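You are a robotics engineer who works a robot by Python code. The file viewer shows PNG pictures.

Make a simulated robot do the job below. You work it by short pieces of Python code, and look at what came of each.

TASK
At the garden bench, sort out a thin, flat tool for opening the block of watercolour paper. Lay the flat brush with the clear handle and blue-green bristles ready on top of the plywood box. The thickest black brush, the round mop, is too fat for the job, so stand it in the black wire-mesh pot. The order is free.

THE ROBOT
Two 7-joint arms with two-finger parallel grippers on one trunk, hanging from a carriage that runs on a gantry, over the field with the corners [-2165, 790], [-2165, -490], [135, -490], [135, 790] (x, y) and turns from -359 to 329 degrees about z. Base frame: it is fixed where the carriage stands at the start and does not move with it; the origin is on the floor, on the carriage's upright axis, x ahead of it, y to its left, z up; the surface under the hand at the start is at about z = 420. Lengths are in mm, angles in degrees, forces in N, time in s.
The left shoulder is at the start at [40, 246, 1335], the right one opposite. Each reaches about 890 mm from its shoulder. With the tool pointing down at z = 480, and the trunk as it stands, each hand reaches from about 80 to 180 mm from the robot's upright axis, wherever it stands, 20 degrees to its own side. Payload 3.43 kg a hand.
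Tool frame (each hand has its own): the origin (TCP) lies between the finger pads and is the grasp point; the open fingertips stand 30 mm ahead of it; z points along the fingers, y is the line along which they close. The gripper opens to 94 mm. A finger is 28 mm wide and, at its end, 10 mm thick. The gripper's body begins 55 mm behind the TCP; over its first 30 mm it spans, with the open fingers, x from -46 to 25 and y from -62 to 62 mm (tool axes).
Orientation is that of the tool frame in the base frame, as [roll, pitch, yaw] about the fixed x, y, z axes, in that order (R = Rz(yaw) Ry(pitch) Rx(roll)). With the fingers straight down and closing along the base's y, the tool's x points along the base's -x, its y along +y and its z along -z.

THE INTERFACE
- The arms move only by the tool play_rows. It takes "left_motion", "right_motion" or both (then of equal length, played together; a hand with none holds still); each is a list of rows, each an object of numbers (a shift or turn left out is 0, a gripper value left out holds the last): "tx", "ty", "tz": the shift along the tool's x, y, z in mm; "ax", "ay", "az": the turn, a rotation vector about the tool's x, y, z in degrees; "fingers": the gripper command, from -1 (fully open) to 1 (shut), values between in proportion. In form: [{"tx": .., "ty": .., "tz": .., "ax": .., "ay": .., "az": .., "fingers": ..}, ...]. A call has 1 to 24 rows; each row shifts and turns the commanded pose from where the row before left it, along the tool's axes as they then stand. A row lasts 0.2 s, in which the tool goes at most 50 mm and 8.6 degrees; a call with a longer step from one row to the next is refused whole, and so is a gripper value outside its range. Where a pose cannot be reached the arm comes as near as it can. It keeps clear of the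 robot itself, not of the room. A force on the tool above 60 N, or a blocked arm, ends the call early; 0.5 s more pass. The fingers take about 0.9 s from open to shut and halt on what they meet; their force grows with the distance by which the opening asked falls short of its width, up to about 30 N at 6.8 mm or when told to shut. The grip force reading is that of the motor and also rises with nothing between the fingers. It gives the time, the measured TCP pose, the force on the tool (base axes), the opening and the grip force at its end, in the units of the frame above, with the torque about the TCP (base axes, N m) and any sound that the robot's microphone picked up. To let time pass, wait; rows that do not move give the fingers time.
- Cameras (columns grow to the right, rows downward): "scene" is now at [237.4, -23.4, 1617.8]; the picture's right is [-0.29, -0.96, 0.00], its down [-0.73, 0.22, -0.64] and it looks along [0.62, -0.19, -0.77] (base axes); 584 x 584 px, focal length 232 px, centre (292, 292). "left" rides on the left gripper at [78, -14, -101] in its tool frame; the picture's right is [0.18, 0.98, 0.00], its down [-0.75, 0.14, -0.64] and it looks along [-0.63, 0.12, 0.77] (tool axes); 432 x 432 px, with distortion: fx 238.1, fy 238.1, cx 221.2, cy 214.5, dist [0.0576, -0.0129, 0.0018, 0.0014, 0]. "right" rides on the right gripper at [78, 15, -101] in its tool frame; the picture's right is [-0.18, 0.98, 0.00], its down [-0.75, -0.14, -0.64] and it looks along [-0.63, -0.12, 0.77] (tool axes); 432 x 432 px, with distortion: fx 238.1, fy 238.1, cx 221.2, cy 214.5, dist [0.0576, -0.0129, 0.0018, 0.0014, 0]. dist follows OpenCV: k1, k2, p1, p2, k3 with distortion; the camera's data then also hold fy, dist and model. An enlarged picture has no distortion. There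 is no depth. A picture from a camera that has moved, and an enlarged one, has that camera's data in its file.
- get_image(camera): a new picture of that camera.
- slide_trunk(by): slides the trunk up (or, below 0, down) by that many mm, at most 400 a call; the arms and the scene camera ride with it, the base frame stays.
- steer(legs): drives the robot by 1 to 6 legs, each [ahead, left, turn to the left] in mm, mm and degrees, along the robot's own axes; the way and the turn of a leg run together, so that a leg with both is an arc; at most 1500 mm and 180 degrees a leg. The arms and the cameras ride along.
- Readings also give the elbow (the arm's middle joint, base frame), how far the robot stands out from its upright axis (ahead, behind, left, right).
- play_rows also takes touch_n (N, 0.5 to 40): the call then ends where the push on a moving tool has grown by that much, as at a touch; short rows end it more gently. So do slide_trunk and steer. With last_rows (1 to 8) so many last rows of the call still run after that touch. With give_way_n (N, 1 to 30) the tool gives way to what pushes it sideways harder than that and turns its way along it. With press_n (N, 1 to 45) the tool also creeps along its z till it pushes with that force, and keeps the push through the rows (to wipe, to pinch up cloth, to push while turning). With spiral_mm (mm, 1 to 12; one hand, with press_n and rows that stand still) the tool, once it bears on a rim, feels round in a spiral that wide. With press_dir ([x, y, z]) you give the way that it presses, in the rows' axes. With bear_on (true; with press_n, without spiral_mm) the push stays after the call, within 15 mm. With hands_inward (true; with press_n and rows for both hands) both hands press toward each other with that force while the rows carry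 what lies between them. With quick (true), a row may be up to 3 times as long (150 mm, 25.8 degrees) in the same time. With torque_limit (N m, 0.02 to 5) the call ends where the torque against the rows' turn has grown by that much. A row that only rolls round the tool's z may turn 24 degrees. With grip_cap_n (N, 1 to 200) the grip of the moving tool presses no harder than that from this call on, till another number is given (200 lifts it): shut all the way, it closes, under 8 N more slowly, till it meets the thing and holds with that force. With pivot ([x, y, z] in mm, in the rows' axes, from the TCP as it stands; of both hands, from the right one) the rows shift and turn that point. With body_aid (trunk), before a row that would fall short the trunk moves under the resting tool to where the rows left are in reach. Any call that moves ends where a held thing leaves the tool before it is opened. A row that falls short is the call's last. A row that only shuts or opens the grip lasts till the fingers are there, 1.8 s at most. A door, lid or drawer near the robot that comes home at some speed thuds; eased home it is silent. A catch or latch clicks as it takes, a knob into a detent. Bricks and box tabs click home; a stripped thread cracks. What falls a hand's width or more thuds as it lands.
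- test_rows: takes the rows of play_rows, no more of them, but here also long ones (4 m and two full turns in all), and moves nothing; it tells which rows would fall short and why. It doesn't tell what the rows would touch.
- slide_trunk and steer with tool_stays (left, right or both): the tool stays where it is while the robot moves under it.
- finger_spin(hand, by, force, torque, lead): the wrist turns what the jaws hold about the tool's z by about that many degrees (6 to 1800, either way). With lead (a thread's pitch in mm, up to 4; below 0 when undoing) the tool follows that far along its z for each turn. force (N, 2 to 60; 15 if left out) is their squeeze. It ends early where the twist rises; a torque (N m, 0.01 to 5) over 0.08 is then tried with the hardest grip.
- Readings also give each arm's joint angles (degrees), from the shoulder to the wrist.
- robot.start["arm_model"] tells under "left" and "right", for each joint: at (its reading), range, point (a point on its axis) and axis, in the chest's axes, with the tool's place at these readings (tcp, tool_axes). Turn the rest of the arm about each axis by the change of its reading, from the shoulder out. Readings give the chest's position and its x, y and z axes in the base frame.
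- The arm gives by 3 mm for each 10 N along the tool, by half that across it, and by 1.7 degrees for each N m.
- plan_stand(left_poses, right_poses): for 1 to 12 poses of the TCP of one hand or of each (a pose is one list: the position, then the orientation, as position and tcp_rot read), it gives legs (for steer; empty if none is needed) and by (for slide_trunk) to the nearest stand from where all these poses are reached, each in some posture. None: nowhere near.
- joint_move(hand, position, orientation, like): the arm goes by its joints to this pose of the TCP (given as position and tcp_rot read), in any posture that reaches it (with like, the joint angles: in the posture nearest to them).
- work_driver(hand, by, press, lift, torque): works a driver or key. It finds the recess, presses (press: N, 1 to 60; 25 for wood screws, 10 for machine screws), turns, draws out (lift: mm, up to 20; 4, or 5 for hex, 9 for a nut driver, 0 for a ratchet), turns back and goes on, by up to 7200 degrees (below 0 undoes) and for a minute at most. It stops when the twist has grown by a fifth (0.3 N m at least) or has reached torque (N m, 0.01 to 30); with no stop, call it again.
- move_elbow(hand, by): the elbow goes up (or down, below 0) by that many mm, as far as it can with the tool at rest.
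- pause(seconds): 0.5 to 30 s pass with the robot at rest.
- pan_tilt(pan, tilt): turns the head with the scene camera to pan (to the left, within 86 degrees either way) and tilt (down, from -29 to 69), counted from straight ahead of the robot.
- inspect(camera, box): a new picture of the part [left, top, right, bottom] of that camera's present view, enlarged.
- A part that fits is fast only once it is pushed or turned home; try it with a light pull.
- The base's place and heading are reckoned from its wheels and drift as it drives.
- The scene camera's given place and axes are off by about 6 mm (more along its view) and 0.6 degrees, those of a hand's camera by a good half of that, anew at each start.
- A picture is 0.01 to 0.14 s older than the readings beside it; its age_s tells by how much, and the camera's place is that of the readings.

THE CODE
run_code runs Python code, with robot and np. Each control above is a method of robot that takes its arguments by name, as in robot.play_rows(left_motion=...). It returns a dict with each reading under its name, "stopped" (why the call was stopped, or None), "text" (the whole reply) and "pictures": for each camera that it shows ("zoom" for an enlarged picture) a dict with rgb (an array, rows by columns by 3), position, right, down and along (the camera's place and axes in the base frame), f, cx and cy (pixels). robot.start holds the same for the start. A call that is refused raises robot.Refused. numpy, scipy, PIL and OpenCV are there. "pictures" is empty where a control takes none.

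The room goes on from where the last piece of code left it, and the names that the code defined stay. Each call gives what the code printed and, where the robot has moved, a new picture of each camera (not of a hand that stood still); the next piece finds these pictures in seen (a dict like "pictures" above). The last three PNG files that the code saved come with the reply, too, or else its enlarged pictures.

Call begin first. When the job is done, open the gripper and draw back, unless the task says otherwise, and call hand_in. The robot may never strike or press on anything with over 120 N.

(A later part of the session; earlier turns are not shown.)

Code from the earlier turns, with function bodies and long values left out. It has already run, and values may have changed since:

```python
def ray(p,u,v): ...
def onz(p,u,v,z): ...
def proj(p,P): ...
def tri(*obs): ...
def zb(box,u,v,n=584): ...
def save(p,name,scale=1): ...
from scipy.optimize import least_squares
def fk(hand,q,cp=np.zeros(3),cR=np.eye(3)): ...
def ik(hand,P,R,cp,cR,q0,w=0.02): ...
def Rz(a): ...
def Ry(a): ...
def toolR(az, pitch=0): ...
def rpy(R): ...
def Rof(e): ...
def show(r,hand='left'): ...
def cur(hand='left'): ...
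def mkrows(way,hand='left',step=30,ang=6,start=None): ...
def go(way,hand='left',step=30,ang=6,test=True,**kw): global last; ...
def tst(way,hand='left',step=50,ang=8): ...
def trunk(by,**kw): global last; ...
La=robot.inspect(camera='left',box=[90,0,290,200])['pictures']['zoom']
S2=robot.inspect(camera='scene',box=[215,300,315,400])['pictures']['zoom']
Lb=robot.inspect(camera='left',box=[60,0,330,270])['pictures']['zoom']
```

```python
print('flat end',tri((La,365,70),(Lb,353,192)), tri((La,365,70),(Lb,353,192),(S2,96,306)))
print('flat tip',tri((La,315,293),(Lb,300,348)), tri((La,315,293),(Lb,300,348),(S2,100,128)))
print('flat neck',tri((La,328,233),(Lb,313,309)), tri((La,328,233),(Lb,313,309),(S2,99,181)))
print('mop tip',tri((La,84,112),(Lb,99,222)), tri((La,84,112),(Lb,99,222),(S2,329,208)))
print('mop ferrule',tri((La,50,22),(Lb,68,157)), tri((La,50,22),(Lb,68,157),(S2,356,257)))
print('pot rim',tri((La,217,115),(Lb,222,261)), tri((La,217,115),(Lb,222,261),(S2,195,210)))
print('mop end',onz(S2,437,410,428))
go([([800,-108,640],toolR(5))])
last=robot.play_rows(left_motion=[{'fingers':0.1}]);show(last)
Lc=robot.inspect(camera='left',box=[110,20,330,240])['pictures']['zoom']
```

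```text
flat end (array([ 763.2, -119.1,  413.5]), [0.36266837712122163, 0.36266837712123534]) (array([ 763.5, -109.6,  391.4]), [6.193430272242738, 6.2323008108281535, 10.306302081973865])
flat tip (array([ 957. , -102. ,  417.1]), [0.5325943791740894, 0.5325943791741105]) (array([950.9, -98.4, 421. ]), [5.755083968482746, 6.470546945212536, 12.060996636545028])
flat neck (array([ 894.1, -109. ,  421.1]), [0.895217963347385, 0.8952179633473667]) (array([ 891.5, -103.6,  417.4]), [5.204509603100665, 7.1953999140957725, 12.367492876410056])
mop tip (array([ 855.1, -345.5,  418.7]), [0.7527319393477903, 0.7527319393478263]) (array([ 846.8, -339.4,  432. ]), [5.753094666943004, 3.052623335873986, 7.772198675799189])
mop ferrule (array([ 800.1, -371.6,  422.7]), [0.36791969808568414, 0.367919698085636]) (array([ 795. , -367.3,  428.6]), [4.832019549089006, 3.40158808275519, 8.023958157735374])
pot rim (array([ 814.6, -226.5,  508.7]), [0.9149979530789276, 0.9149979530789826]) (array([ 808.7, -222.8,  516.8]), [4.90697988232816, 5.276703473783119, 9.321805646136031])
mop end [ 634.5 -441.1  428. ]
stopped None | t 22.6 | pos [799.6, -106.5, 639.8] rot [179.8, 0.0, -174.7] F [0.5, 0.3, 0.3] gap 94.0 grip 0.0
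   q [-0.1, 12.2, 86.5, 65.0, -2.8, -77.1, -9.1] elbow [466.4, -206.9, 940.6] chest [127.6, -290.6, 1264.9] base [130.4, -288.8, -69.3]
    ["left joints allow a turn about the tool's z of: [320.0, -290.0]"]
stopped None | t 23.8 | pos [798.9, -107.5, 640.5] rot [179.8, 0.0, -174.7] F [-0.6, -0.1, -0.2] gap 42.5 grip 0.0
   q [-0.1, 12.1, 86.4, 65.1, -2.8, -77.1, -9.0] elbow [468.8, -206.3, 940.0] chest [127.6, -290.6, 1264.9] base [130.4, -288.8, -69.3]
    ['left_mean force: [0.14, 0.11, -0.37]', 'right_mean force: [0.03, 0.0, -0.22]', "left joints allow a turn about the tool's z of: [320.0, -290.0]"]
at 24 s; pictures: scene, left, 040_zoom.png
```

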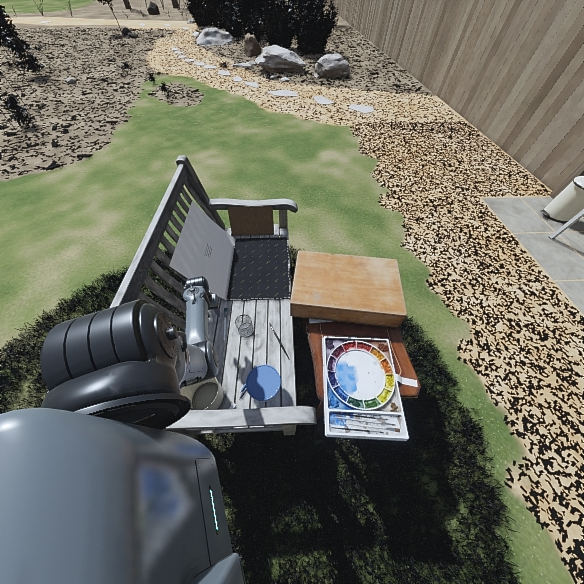

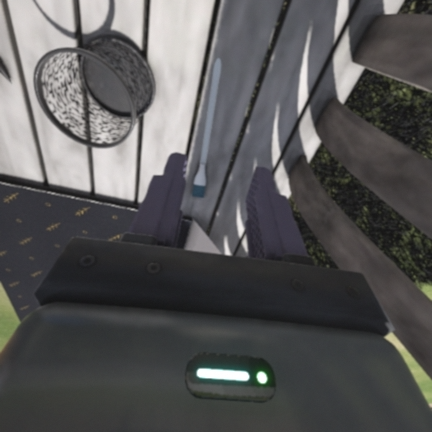

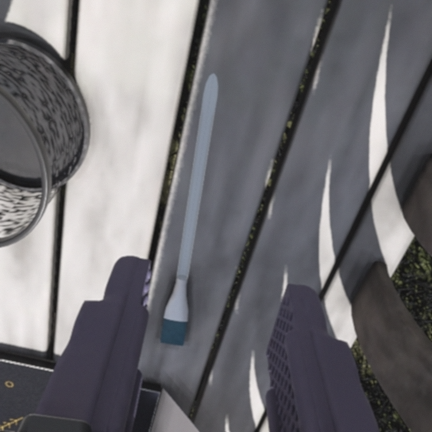

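```python
print('flat end',tri((La,365,70),(Lb,353,192),(Lc,213,73)))
print('flat tip',tri((La,315,293),(Lb,300,348),(Lc,171,344)))
print('flat neck',tri((La,328,233),(Lb,313,309),(Lc,182,277)))
Lc0=seen['left']
print('pot rim',tri((La,217,115),(Lb,222,261),(Lc0,86,97)))
P,R=cur()
for pt in ([0,0,0],[0,-21,30],[0,21,30],[7,-21,30],[-7,-21,30],[7,-31,30],[7,21,30],[7,31,30]):print(pt,proj(Lc,P+R@np.array(pt)))
# fit pot circles
def fitcircle(obs,x0):
    def f(x):
        out=[]
        for p,pts in obs:
            for u,v in pts:
                q=onz(p,u,v,x[2]);out.append(np.linalg.norm(q[:2]-x[:2])-x[3])
        return out
    s=least_squares(f,x0);return s.x,np.abs(s.fun).max()
print(fitcircle([(La,[(161,108),(210,50),(273,120),(222,181),(176,158),(257,70)]),(Lb,[(171,262),(220,214),(273,262),(226,308),(186,229),(258,294)]),(Lc0,[(35,80),(72,48),(137,112),(103,147)])],[814,-226,510,41]))
```

```text
flat end (array([ 763.3, -119.1,  413.6]), [0.45753642824508006, 0.2911851663055106, 0.24671973709922032])
flat tip (array([ 956.6, -102.3,  418.7]), [0.7009389998439663, 0.8247451475639304, 0.9457450297266645])
flat neck (array([ 895. , -108.1,  418.7]), [0.7149705304120825, 1.361655101932253, 0.8400410666780747])
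pot rim (array([ 813.8, -226.6,  508.6]), [1.0626469503056735, 1.2172438235943124, 1.3423660866866038])
[0, 0, 0] [215.2 361.9]
[0, -21, 30] [149.7 293.2]
[0, 21, 30] [279.6 314.1]
[7, -21, 30] [151.8 273.2]
[-7, -21, 30] [147.7 312. ]
[7, -31, 30] [118.5 267.7]
[7, 21, 30] [285.5 295.4]
[7, 31, 30] [316.  300.5]
(array([ 817.6, -225.3,  508.3,   40.7]), np.float64(1.9541207144599255))
at 24 s; pictures: none, as the robot has not moved
```

```python
go([([872,-110,665],toolR(5))])
trunk(-155)
Ld=robot.inspect(camera='left',box=[110,20,330,240])['pictures']['zoom']
```

```text
stopped None | t 25.4 | pos [871.9, -110.7, 666.5] rot [-179.7, 0.0, -175.2] F [-0.2, -0.1, 0.1] gap 42.5 grip 0.0
   q [2.4, 25.2, 83.9, 51.0, -1.9, -76.4, -8.3] elbow [540.6, -198.8, 970.1] chest [127.4, -290.6, 1264.9] base [130.4, -288.8, -69.3]
    ["left joints allow a turn about the tool's z of: [320.0, -280.0]"]
stopped None | t 27.8 | pos [874.1, -109.9, 512.1] rot [-179.7, 0.0, -175.2] F [0.1, -0.4, -0.6] gap 42.5 grip 0.1
   q [2.8, 25.1, 83.9, 51.2, -0.3, -76.5, -10.0] elbow [537.6, -198.3, 815.8] chest [127.5, -290.2, 1108.4] base [130.4, -288.8, -69.3]
at 28 s; pictures: scene, right, left, 044_zoom.png
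```

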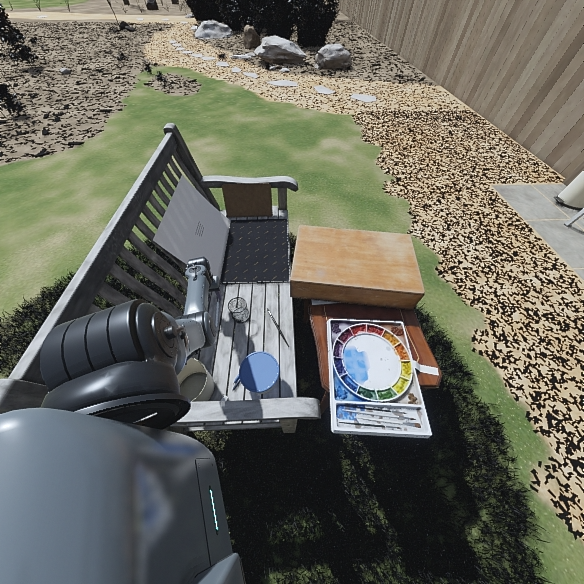

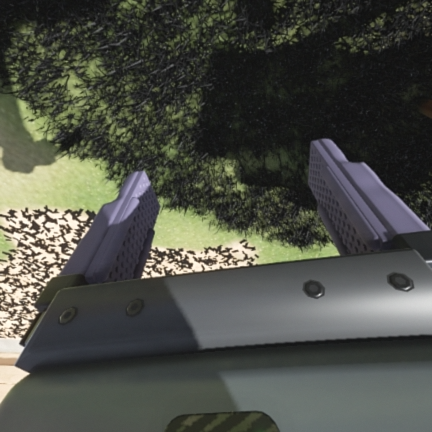

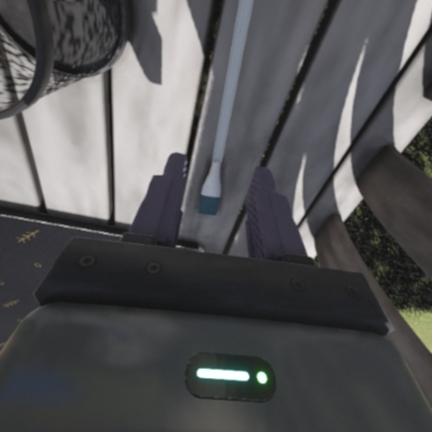

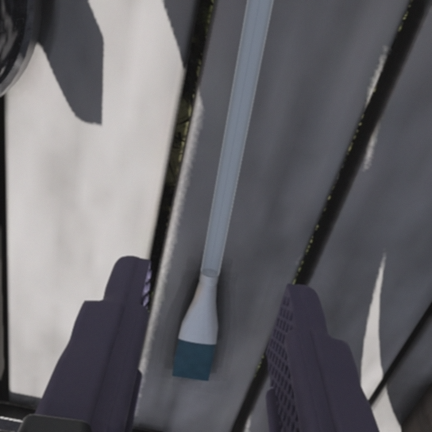

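```python
print('flat tip',tri((La,315,293),(Lb,300,348),(Lc,171,344),(Ld,190,378)))
print('flat neck',tri((La,328,233),(Lb,313,309),(Lc,182,277),(Ld,209,275)))
for z in (415,418,421):
    print(z,[onz(Ld,*q,z) for q in [(260,2),(235,130),(210,270),(190,378)]])
print('width',onz(Ld,222,130,418)-onz(Ld,247,135,418))
print('gapR',onz(Ld,180,150,414),onz(Ld,158,240,414),'gapL',onz(Ld,345,175,414),onz(Ld,300,275,414))
tst([([872,-110,440],toolR(5))])
```

```text
flat tip (array([ 956.8, -102.5,  417.9]), [0.8768413060946891, 0.28992543710833635, 1.3365315541496194, 1.2437679472151588])
flat neck (array([ 894.6, -108.3,  418.9]), [0.574444259727283, 1.408925312710088, 1.0647487006113538, 1.045656065638554])
415 [array([ 796.3, -117.4,  415. ]), array([ 834.8, -114.4,  415. ]), array([ 893.2, -108.8,  415. ]), array([ 958., -103.,  415.])]
418 [array([ 796.3, -117.6,  418. ]), array([ 834.2, -114.7,  418. ]), array([ 891.7, -109.2,  418. ]), array([ 955.5, -103.4,  418. ])]
421 [array([ 796.3, -117.8,  421. ]), array([ 833.6, -114.9,  421. ]), array([ 890.2, -109.5,  421. ]), array([ 953.1, -103.8,  421. ])]
width [ 0.9 -9.5  0. ]
gapR [ 847.4 -133.   414. ] [ 885.9 -134.4  414. ] gapL [838.8 -67.1 414. ] [885.  -68.1 414. ]
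2 every row is in reach
at 28 s; pictures: scene
```

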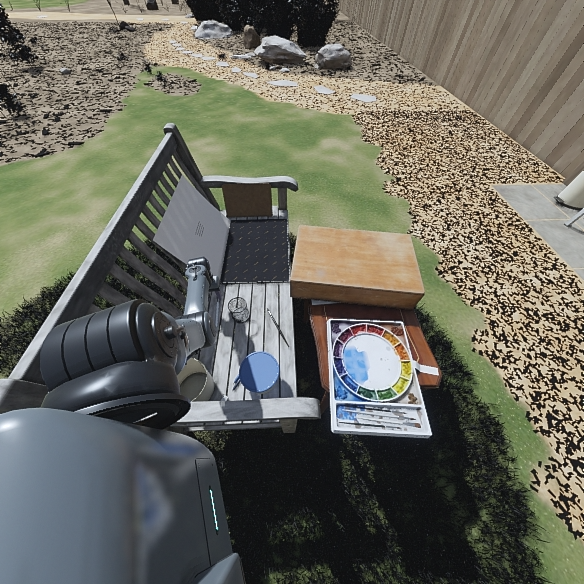

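```python
last=robot.play_rows(left_motion=[{'fingers':0.43}])
trunk(-30)
go([([869,-111,465],toolR(5))],step=10)
Le=robot.inspect(camera='left',box=[150,80,290,220])['pictures']['zoom']
P,R=cur()
go([([869,-111,438],toolR(5))],step=2,touch_n=3)
Lf=robot.inspect(camera='left',box=[150,80,290,220])['pictures']['zoom']
```

```text
stopped None | t 30.2 | pos [871.3, -110.7, 481.5] rot [-179.7, 0.0, -175.2] F [0.6, 0.1, 0.9] gap 26.6 grip 0.1
   q [2.6, 24.9, 83.9, 51.4, -0.9, -76.5, -9.4] elbow [539.4, -196.9, 787.6] chest [128.0, -290.7, 1079.5] base [130.4, -288.8, -69.3]
stopped None | t 31.1 | pos [868.5, -111.5, 464.2] rot [179.7, 0.0, -175.2] F [0.1, 0.0, -0.7] gap 26.6 grip 0.2
   q [2.6, 25.7, 83.2, 47.4, -0.5, -73.2, -9.1] elbow [542.0, -196.8, 788.7] chest [127.8, -290.7, 1079.4] base [130.4, -288.8, -69.3]
    ["left joints allow a turn about the tool's z of: [360.0, -270.0]"]
stopped stopped in row 9 (left hand): the force on the tool changed by as much as was asked; the commanded pose now lies on the row's line, as far along as the tool got | t 33.5 | pos [869.4, -110.8, 450.3] rot [179.7, 0.0, -175.3] F [0.4, 0.5, 0.6] gap 26.6 grip 0.1
   q [2.8, 27.4, 83.1, 42.3, -0.5, -69.8, -9.1] elbow [553.2, -196.8, 795.5] chest [127.8, -290.6, 1079.4] base [130.4, -288.8, -69.3]
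    ["left joints allow a turn about the tool's z of: [230.0, -250.0]", "stopped in row 9 (left hand): the force on the tool changed by as much as was asked; the commanded pose now lies on the row's line, as far along as the tool got"]
at 33 s; pictures: scene, right, left, 051_zoom.png, 053_zoom.png
```

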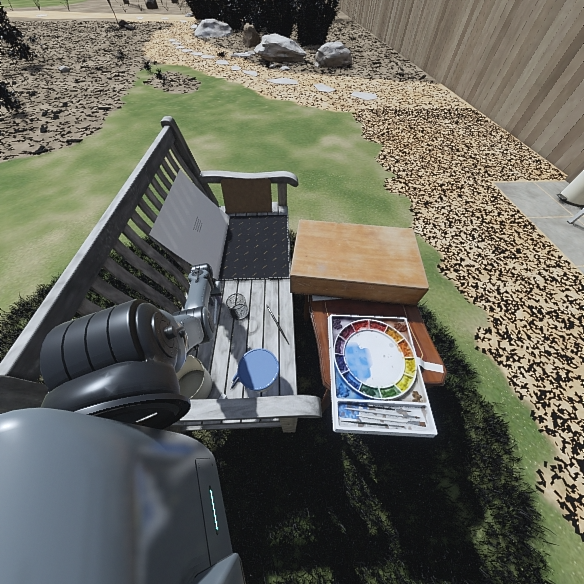

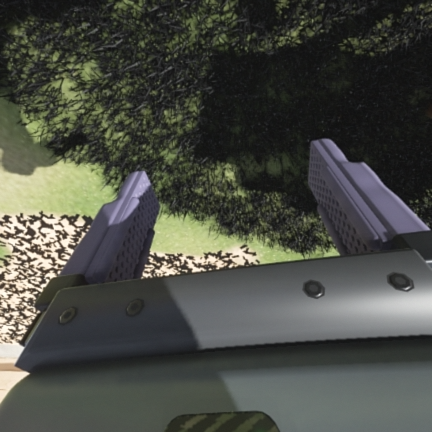

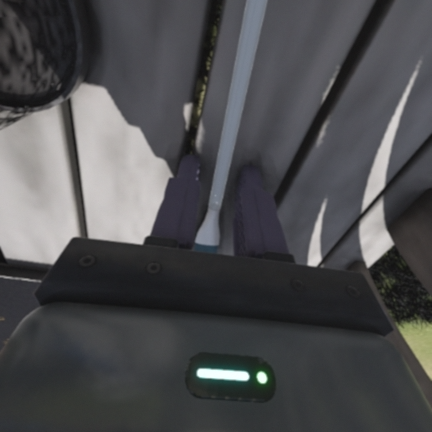

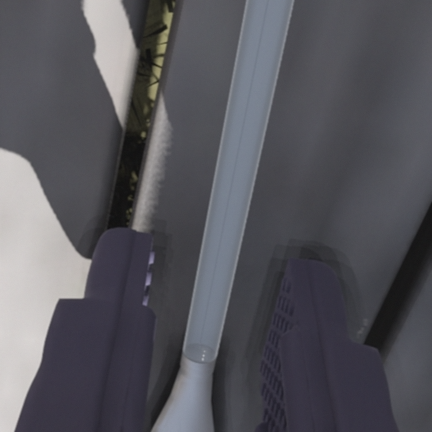

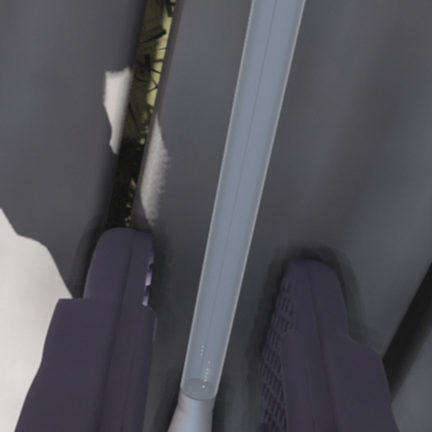

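```python
last=robot.play_rows(left_motion=[{'tz':0.7}]*6,touch_n=4);show(last)
last=robot.pause(seconds=0.6);show(last)
```

```text
stopped stopped in row 3 (left hand): the force on the tool changed by as much as was asked; the commanded pose now lies on the row's line, as far along as the tool got | t 34.5 | pos [869.3, -110.7, 450.3] rot [179.7, 0.0, -175.3] F [-0.2, 0.0, 1.7] gap 26.6 grip 0.2
   q [2.8, 27.4, 83.1, 42.3, -0.5, -69.8, -9.1] elbow [553.2, -196.8, 795.5] chest [127.8, -290.6, 1079.4] base [130.4, -288.8, -69.3]
    ["left joints allow a turn about the tool's z of: [230.0, -250.0]", "stopped in row 3 (left hand): the force on the tool changed by as much as was asked; the commanded pose now lies on the row's line, as far along as the tool got"]
stopped None | t 35.1 | pos [869.3, -110.7, 450.3] rot [179.7, 0.0, -175.3] F [-0.4, 0.1, 0.6] gap 26.6 grip 0.1
   q [2.8, 27.4, 83.1, 42.3, -0.5, -69.8, -9.1] elbow [553.2, -196.8, 795.5] chest [127.8, -290.6, 1079.4] base [130.4, -288.8, -69.3]
    ['left_mean force: [-0.33, 0.13, 0.21]', 'right_mean force: [-0.24, -0.17, 0.09]']
at 35 s; pictures: scene
```

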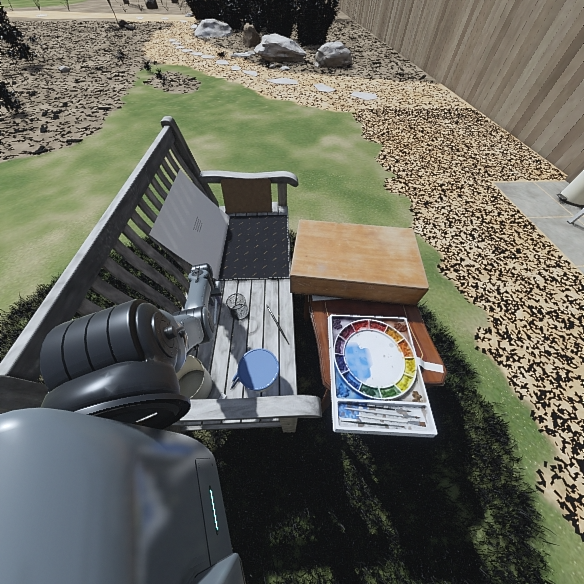

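```python
last=robot.play_rows(left_motion=[{'tz':-0.5}]);show(last)
last=robot.play_rows(left_motion=[{'fingers':1.0},{},{}],grip_cap_n=15);show(last)
Lg=robot.inspect(camera='left',box=[150,80,290,220])['pictures']['zoom']
if 4<last['left_finger_gap']<14:
    last=robot.play_rows(left_motion=[{'tz':-4}]*3+[{'tz':-8}]*3+[{},{}]);show(last)
    Lh=robot.inspect(camera='left',box=[150,80,290,220])['pictures']['zoom']
```

```text
stopped None | t 35.8 | pos [868.8, -109.3, 451.0] rot [179.7, 0.0, -175.3] F [0.3, -0.2, 0.3] gap 26.6 grip 0.1
   q [2.7, 27.3, 83.2, 42.5, -0.6, -69.9, -9.1] elbow [549.7, -194.1, 794.9] chest [127.8, -290.5, 1079.4] base [130.4, -288.8, -69.3]
    ["left joints allow a turn about the tool's z of: [240.0, -250.0]"]
stopped None | t 37.5 | pos [868.8, -109.3, 451.0] rot [179.8, 0.0, -174.7] F [0.2, -0.2, 0.3] gap 6.8 grip 13.6
   q [2.8, 27.3, 83.2, 42.5, -0.3, -69.9, -8.9] elbow [553.8, -195.2, 794.9] chest [127.8, -290.6, 1079.4] base [130.4, -288.8, -69.3]
    ['left_mean force: [-0.08, 0.05, 0.02]', 'right_mean force: [0.12, -0.12, 0.0]', "left joints allow a turn about the tool's z of: [240.0, -250.0]"]
stopped None | t 39.2 | pos [868.8, -110.3, 486.5] rot [179.8, 0.0, -174.7] F [-0.7, -0.1, 0.6] gap 6.8 grip 14.1
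   q [2.4, 24.0, 83.4, 53.8, -0.4, -77.9, -8.8] elbow [531.0, -198.9, 786.4] chest [127.8, -290.6, 1079.4] base [130.4, -288.8, -69.3]
    ['left_mean force: [-0.2, -0.26, 0.15]', 'right_mean force: [0.5, 0.3, 0.03]', "left joints allow a turn about the tool's z of: [320.0, -280.0]"]
at 39 s; pictures: scene, left, 060_zoom.png, 062_zoom.png
```

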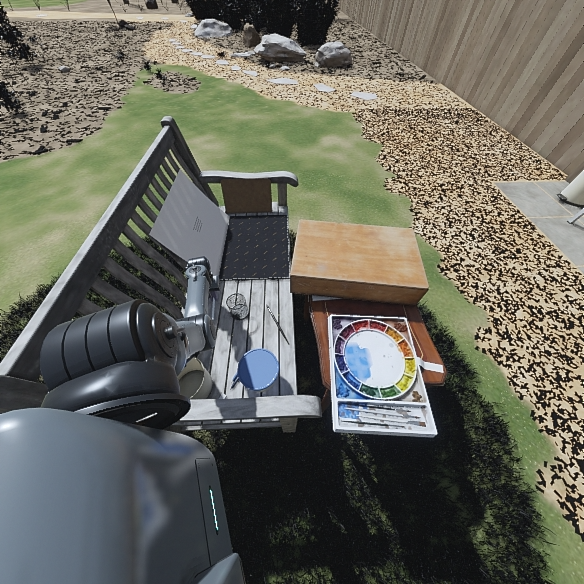

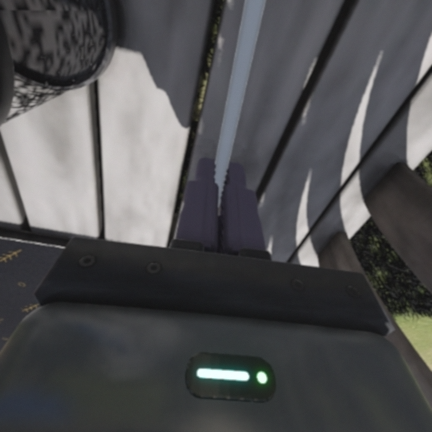

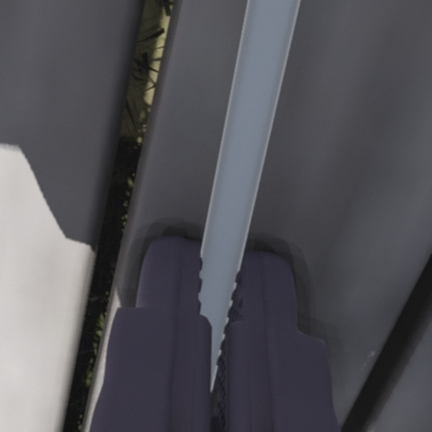

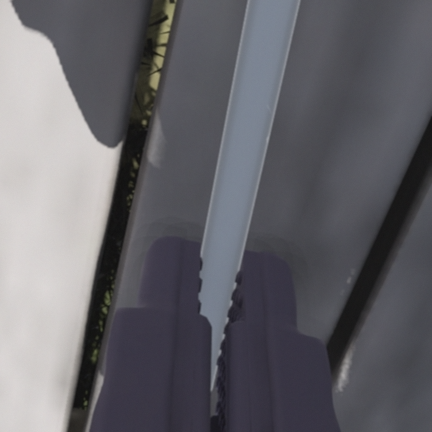

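```python
trunk(230)
way=[([875,-160,800],toolR(0)),([915,-400,840],toolR(-30)),([878,-625,880],toolR(-65))]
tst(way)
```

```text
stopped None | t 42.6 | pos [869.4, -110.0, 716.6] rot [179.8, 0.0, -174.7] F [-0.5, 0.0, -0.1] gap 6.9 grip 14.2
   q [2.4, 23.9, 83.4, 54.0, -0.4, -78.0, -8.8] elbow [534.9, -197.6, 1008.8] chest [130.3, -290.6, 1308.5] base [130.4, -288.8, -69.3]
12 every row is in reach
at 43 s; pictures: scene, right, left
```

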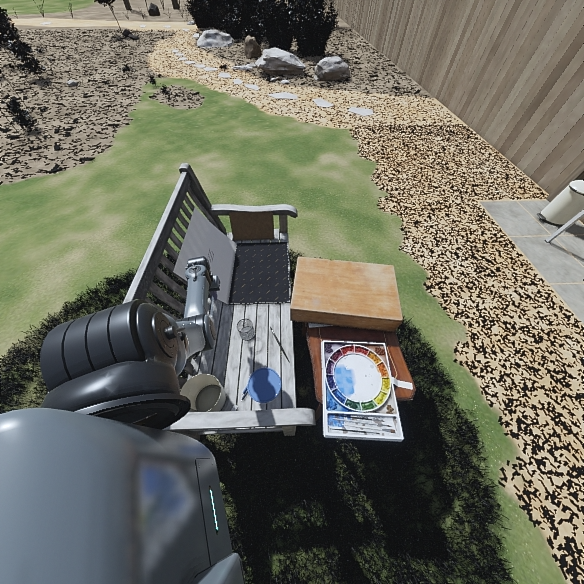

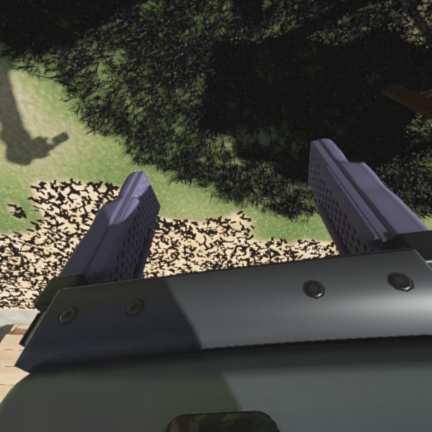

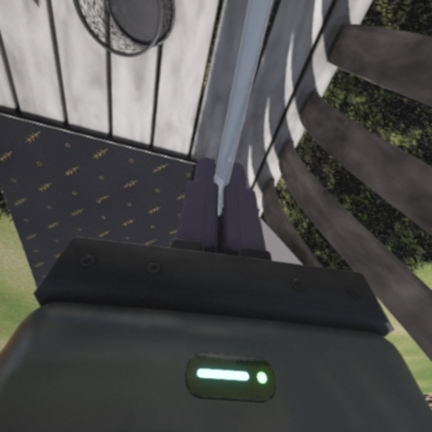

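```python
Li=robot.inspect(camera='left',box=[150,80,290,220])['pictures']['zoom']
Lj=robot.inspect(camera='left',box=[120,0,360,240])['pictures']['zoom']
Sj=robot.inspect(camera='scene',box=[175,270,255,350])['pictures']['zoom']
```

```text
at 43 s; pictures: 067_zoom.png, 068_zoom.png, 069_zoom.png
```

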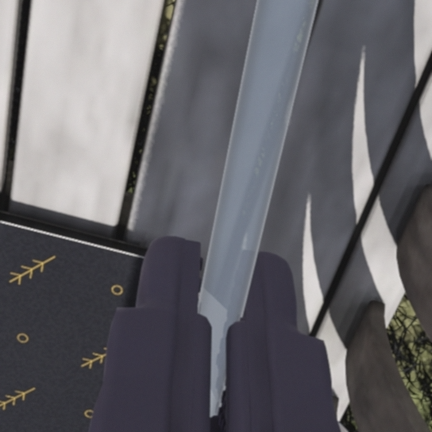

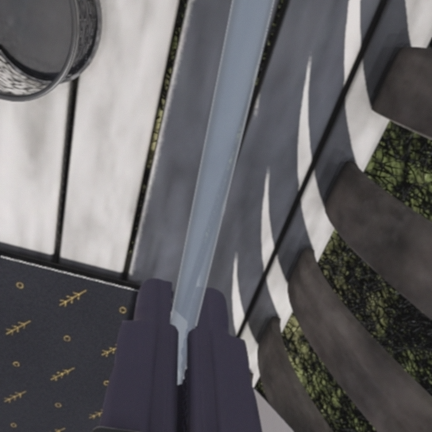

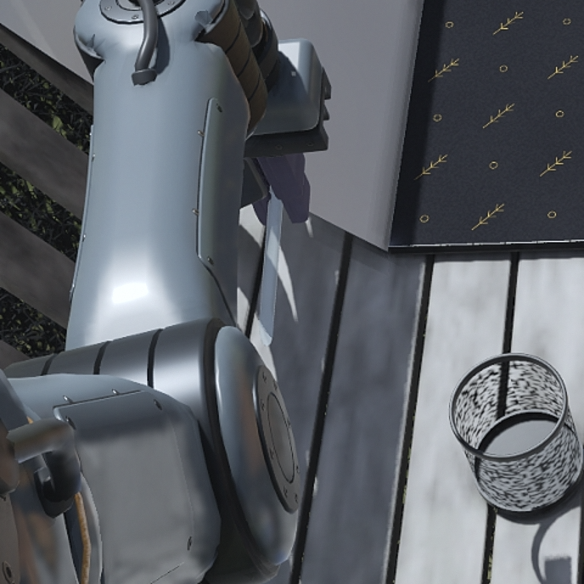

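```python
last=robot.pause(seconds=1.5);show(last)
Li2=robot.inspect(camera='left',box=[150,80,290,220])['pictures']['zoom']
Sj2=robot.inspect(camera='scene',box=[195,280,235,320])['pictures']['zoom']
P,R=cur()
for pt in ([0,0,30],[0,0,0],[106,0,26],[106,0,8],[14,0,26],[14,0,8],[-88,0,26]):print(pt,proj(Sj2,P+R@np.array(pt)))
```

```text
stopped None | t 44.1 | pos [869.5, -110.1, 716.9] rot [179.8, 0.0, -174.7] F [-0.8, 0.1, -0.8] gap 6.9 grip 14.0
   q [2.4, 23.9, 83.4, 54.1, -0.4, -78.0, -8.8] elbow [530.3, -198.4, 1014.1] chest [130.3, -290.6, 1308.6] base [130.4, -288.8, -69.3]
    ['left_mean force: [-0.21, 0.28, -0.11]', 'right_mean force: [0.03, 0.13, 0.01]']
[0, 0, 30] [322.1 243.8]
[0, 0, 0] [296.9 190.3]
[106, 0, 26] [296.2 527.8]
[106, 0, 8] [279.9 498.2]
[14, 0, 26] [316.  273.4]
[14, 0, 8] [300.8 241.6]
[-88, 0, 26] [335.7  18.9]
at 44 s; pictures: scene, 071_zoom.png, 072_zoom.png
```

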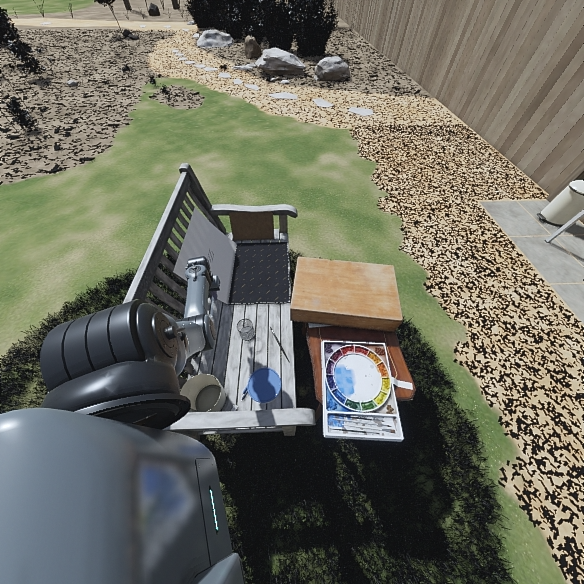

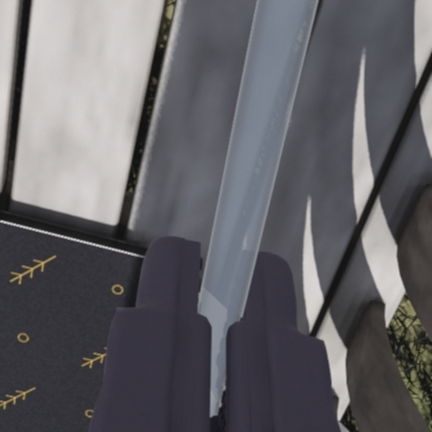

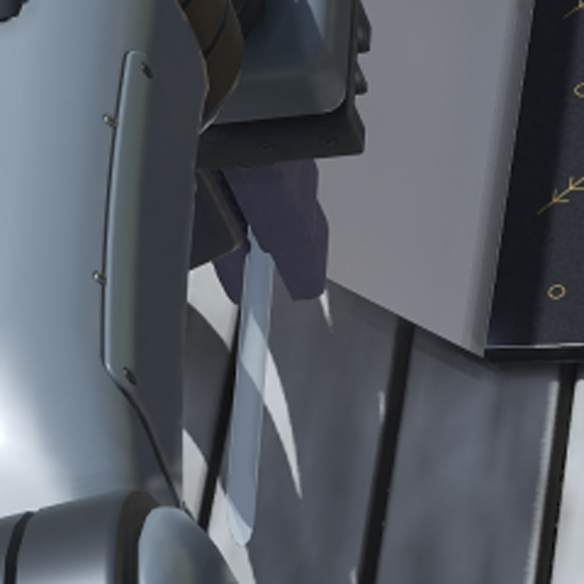

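```python
go(way,step=20,ang=3)
Lk=robot.inspect(camera='left',box=[150,80,290,220])['pictures']['zoom']
Sk=robot.inspect(camera='scene',box=[270,230,410,370])['pictures']['zoom']
```

```text
stopped None | t 51.2 | pos [873.8, -625.8, 881.6] rot [-180.0, 0.3, 114.7] F [0.3, 1.0, 0.1] gap 6.9 grip 14.7
   q [42.5, 24.2, 24.2, 42.1, -13.3, -89.5, -16.2] elbow [592.3, -398.3, 1103.7] chest [130.3, -290.5, 1308.5] base [130.4, -288.8, -69.3]
    ["left joints allow a turn about the tool's z of: [190.0, -250.0]"]
at 51 s; pictures: scene, left, 076_zoom.png, 077_zoom.png
```

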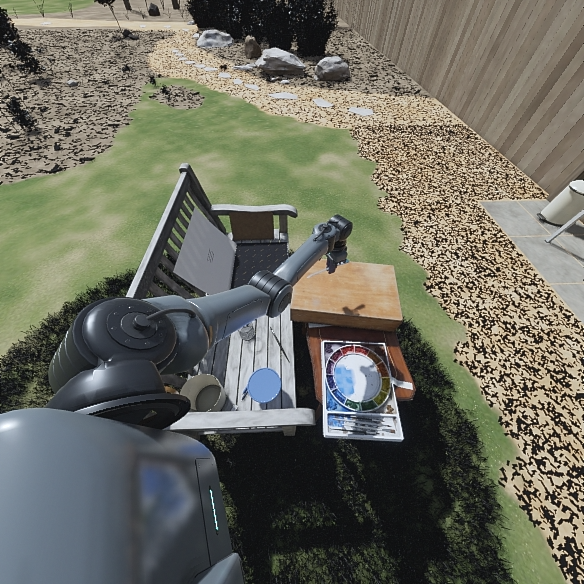

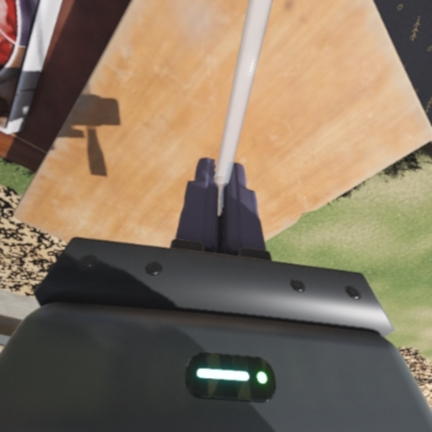

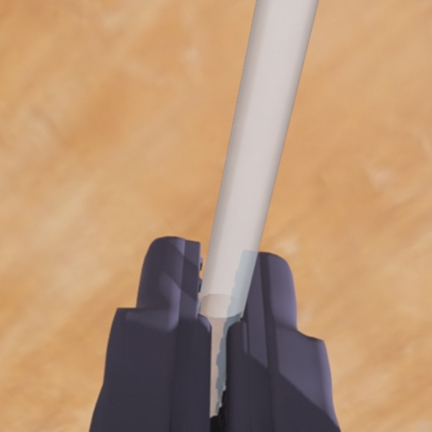

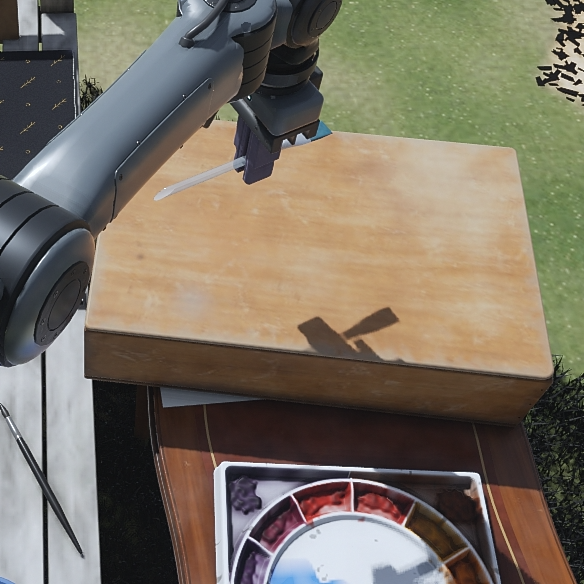

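```python
Lk0=seen['left']
print([onz(Lk0,*q,710) for q in [(14,215),(130,0),(372,0),(431,135)]])
trunk(-100)
way=[([888,-640,775],toolR(-65))]
tst(way)
Sl=robot.inspect(camera='scene',box=[305,235,375,305])['pictures']['zoom']
P,R=cur()
for pt in ([0,0,30],[0,0,0],[106,0,26],[106,0,8],[-88,0,26],[-88,0,8]):print(pt,proj(Sl,P+R@np.array(pt)))
```

```text
[array([ 715.3, -922.5,  710. ]), array([ 763.4, -601.5,  710. ]), array([ 927.7, -486.6,  710. ]), array([1085.9, -515. ,  710. ])]
stopped None | t 53.0 | pos [873.9, -626.0, 782.9] rot [-180.0, 0.4, 114.7] F [-0.5, -0.3, -0.4] gap 6.9 grip 14.3
   q [42.5, 24.3, 24.2, 41.7, -13.8, -89.2, -15.7] elbow [594.5, -399.5, 1007.8] chest [128.5, -290.2, 1210.5] base [130.4, -288.8, -69.3]
1 every row is in reach
[0, 0, 30] [228.1 298.9]
[0, 0, 0] [236.7 258.7]
[106, 0, 26] [ 40.5 369.8]
[106, 0, 8] [ 42.7 346.3]
[-88, 0, 26] [378.2 233.7]
[-88, 0, 8] [385.5 209.3]
at 53 s; pictures: scene, right, left, 081_zoom.png
```

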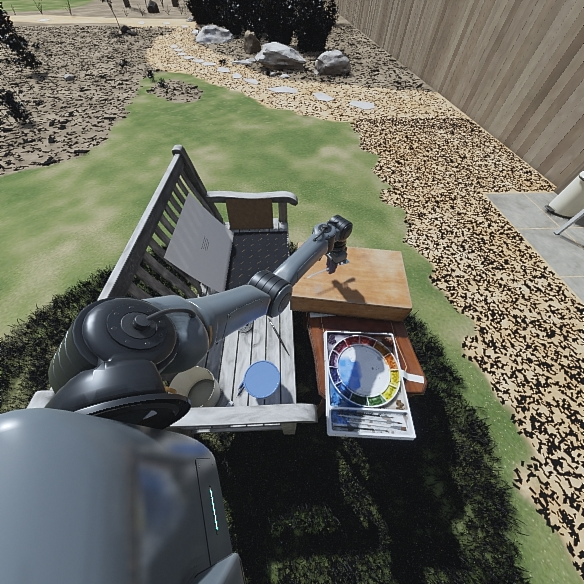

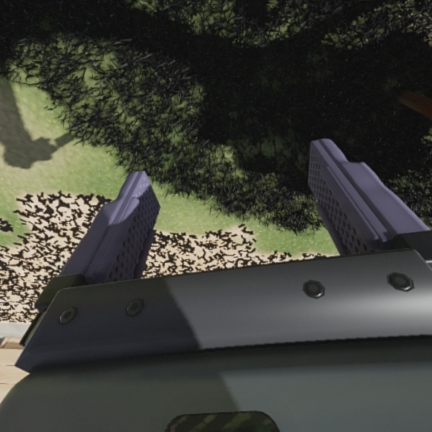

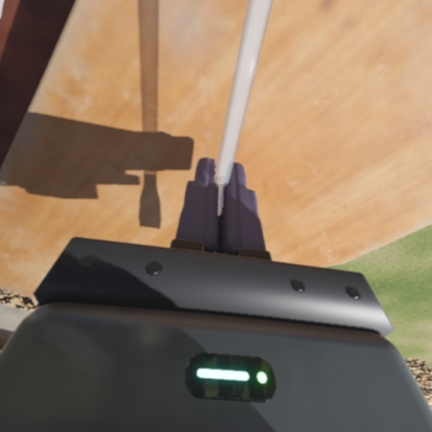

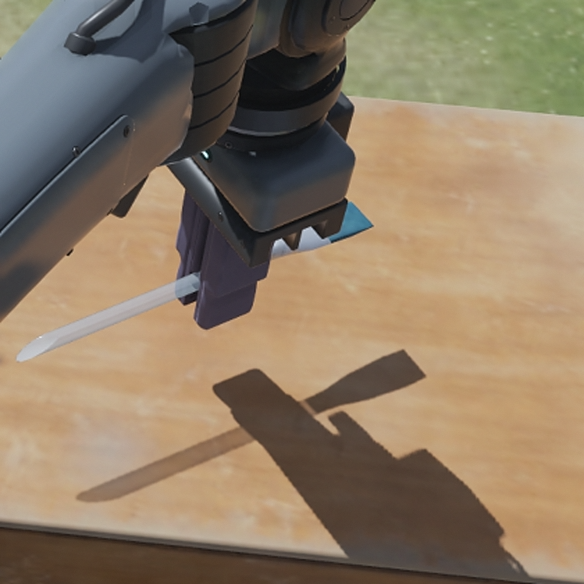

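```python
go([([888,-640,760],toolR(-65))],step=10)
trunk(-8)
P,R=cur()
go([([888,-640,722],toolR(-65))],step=2,touch_n=3)
last=robot.pause(seconds=0.5);show(last)
Sl=robot.inspect(camera='scene',box=[305,235,375,305])['pictures']['zoom']
```

```text
stopped None | t 54.3 | pos [888.7, -639.6, 759.1] rot [179.8, -0.1, 114.8] F [0.7, 0.5, -0.7] gap 6.9 grip 14.1
   q [56.6, 28.3, 15.2, 14.0, -6.6, -74.9, -21.2] elbow [621.4, -428.2, 1074.3] chest [128.3, -289.8, 1210.4] base [130.4, -288.8, -69.3]
    ["left joints allow a turn about the tool's z of: [150.0, -210.0]"]
stopped None | t 55.1 | pos [888.3, -639.6, 751.9] rot [179.9, -0.2, 114.8] F [-0.7, 0.8, -0.7] gap 6.9 grip 14.8
   q [57.0, 28.3, 15.2, 13.1, -5.5, -74.4, -22.2] elbow [622.4, -430.2, 1070.4] chest [129.1, -290.7, 1205.1] base [130.4, -288.8, -69.3]
stopped None | t 56.4 | pos [887.1, -636.9, 746.1] rot [-180.0, -0.3, 115.2] F [0.2, -0.5, 0.4] gap 6.9 grip 14.2
   q [61.1, 28.6, 14.7, 5.5, 0.0, -70.5, -27.1] elbow [625.5, -436.3, 1084.7] chest [128.9, -289.5, 1201.8] base [130.4, -288.8, -69.3]
    ['left hand out of reach, approached as far as the arm can: row 4 (row 4: the arm is stretched; short by 4.0 mm and 0.0 degrees)', "left joints allow a turn about the tool's z of: [150.0, -210.0]"]
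stopped None | t 57.0 | pos [887.5, -636.8, 746.3] rot [179.9, -0.3, 115.2] F [1.0, -0.3, -0.8] gap 6.9 grip 13.8
   q [61.1, 28.6, 14.7, 5.5, 0.0, -70.5, -27.1] elbow [626.3, -439.6, 1087.2] chest [129.1, -289.5, 1201.8] base [130.4, -288.8, -69.3]
    ['left_mean force: [0.21, -0.13, -0.3]', 'right_mean force: [0.21, 0.27, -0.19]']
at 57 s; pictures: scene, right, left, 087_zoom.png
```

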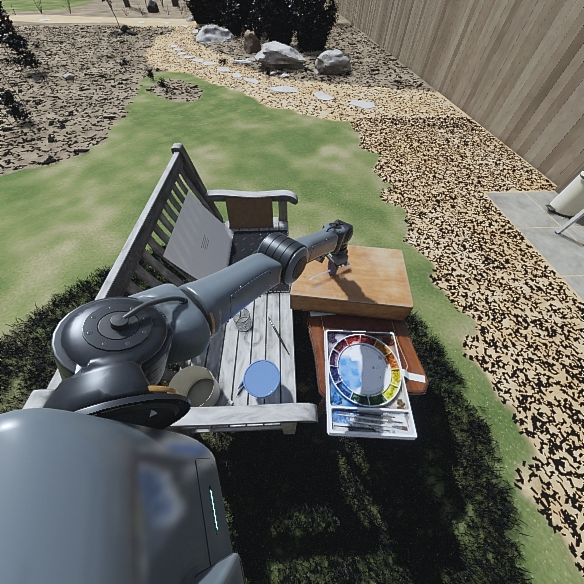

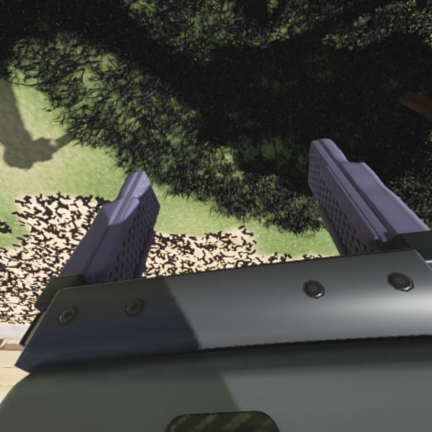

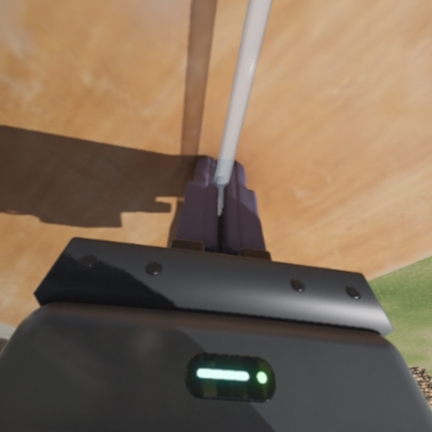

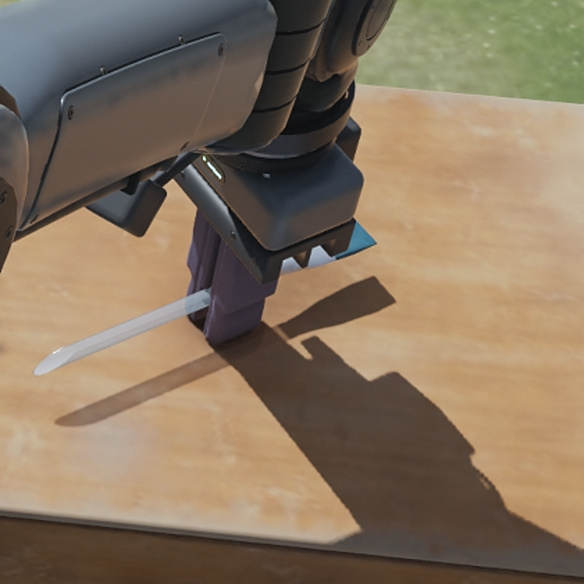

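```python
go([([884,-634,800],toolR(-65))],step=12)
trunk(-40)
go([([884,-634,752],toolR(-65))],step=5)
go([([884,-634,732],toolR(-65))],step=1.5,touch_n=3)
Sl=robot.inspect(camera='scene',box=[305,235,375,305])['pictures']['zoom']
```

```text
stopped None | t 58.4 | pos [884.1, -634.6, 798.9] rot [-180.0, 0.4, 114.9] F [1.2, 0.8, 0.4] gap 6.9 grip 13.9
   q [45.7, 24.6, 22.4, 41.0, -5.7, -91.4, -22.6] elbow [600.4, -409.1, 1010.5] chest [128.2, -290.4, 1201.3] base [130.4, -288.8, -69.3]
    ["left joints allow a turn about the tool's z of: [190.0, -240.0]"]
stopped None | t 59.4 | pos [883.8, -634.9, 759.3] rot [-180.0, 0.4, 114.9] F [-0.2, 1.2, 0.0] gap 6.9 grip 14.3
   q [45.9, 24.5, 22.1, 40.3, -4.2, -90.8, -24.0] elbow [596.2, -410.5, 973.2] chest [128.2, -290.5, 1162.4] base [130.4, -288.8, -69.3]
stopped None | t 60.3 | pos [885.4, -631.8, 751.2] rot [-179.8, -0.4, 114.9] F [0.0, -0.5, 0.1] gap 6.9 grip 14.0
   q [46.9, 25.1, 21.6, 37.2, -4.1, -89.5, -24.1] elbow [600.9, -412.5, 981.1] chest [128.1, -290.2, 1162.4] base [130.4, -288.8, -69.3]
    ["left joints allow a turn about the tool's z of: [180.0, -240.0]"]
stopped stopped in row 7 (left hand): the force on the tool changed by as much as was asked; the commanded pose now lies on the row's line, as far along as the tool got | t 62.2 | pos [883.1, -634.6, 743.9] rot [179.8, -0.3, 115.0] F [-1.1, 0.4, 0.0] gap 6.9 grip 15.0
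   q [46.7, 24.9, 21.1, 36.5, -3.9, -88.1, -23.8] elbow [599.3, -411.1, 978.0] chest [128.2, -290.3, 1162.4] base [130.4, -288.8, -69.3]
    ["left joints allow a turn about the tool's z of: [180.0, -240.0]", "stopped in row 7 (left hand): the force on the tool changed by as much as was asked; the commanded pose now lies on the row's line, as far along as the tool got"]
at 62 s; pictures: scene, right, left, 093_zoom.png
```

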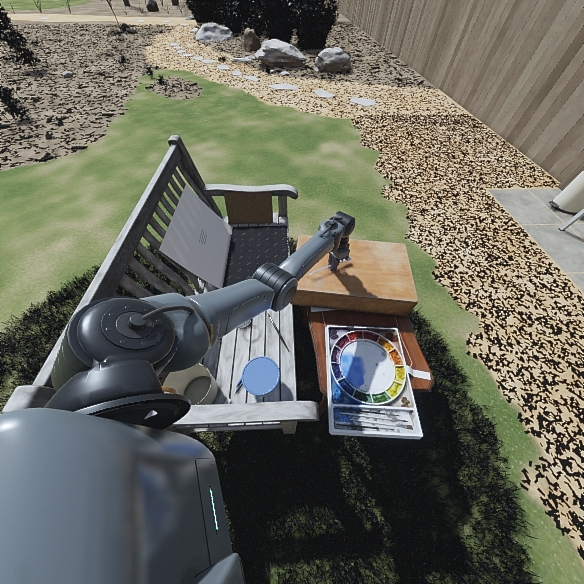

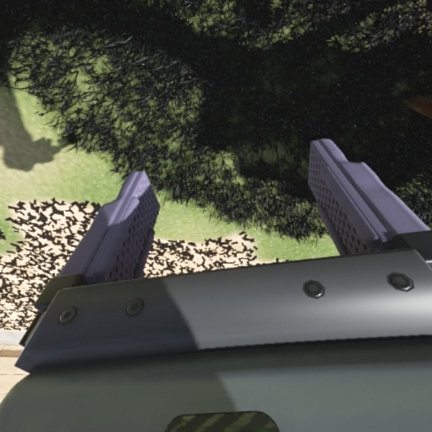

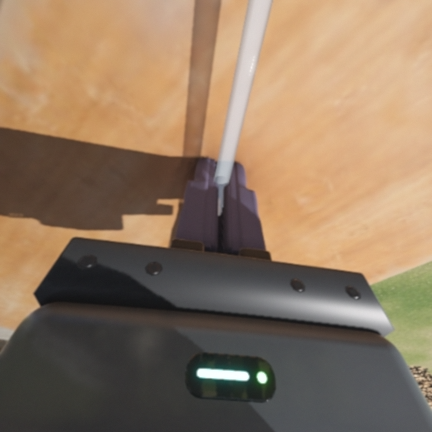

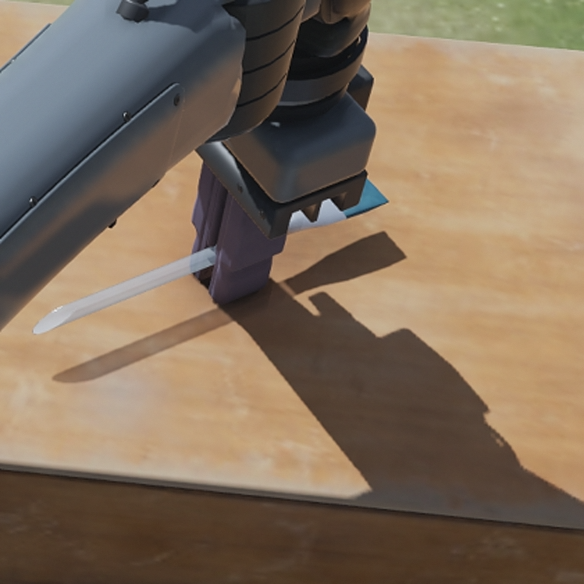

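```python
last=robot.play_rows(left_motion=[{'tz':-0.7}])
last=robot.play_rows(left_motion=[{'fingers':0.86},{'fingers':0.82},{'fingers':0.78},{'fingers':0.74},{},{},{},{}]);show(last)
Sl=robot.inspect(camera='scene',box=[305,235,375,305])['pictures']['zoom']
last=robot.play_rows(left_motion=[{'fingers':0.6},{'fingers':0.45},{'fingers':0.3},{},{},{}]);show(last)
Sl=robot.inspect(camera='scene',box=[305,235,375,305])['pictures']['zoom']
```

```text
stopped None | t 64.9 | pos [883.1, -634.6, 744.0] rot [179.8, -0.3, 115.0] F [-1.2, -0.1, -0.5] gap 11.7 grip 0.0
   q [46.7, 24.9, 21.1, 36.5, -3.9, -88.1, -23.8] elbow [599.1, -412.6, 977.9] chest [128.1, -290.3, 1162.4] base [130.4, -288.8, -69.3]
    ['left_mean force: [-0.24, 0.22, 0.12]', 'right_mean force: [0.11, -0.14, 0.01]', "left joints allow a turn about the tool's z of: [180.0, -240.0]"]
stopped None | t 67.1 | pos [883.2, -634.5, 744.0] rot [179.8, -0.3, 115.0] F [0.8, -0.1, -0.1] gap 33.0 grip 0.1
   q [46.7, 24.9, 21.1, 36.5, -3.9, -88.1, -23.8] elbow [599.1, -412.6, 977.9] chest [128.1, -290.3, 1162.4] base [130.4, -288.8, -69.3]
    ['left_mean force: [0.1, 0.03, 0.1]', 'right_mean force: [0.05, 0.01, 0.1]', "left joints allow a turn about the tool's z of: [180.0, -240.0]"]
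at 67 s; pictures: scene, left, 097_zoom.png, 099_zoom.png
```

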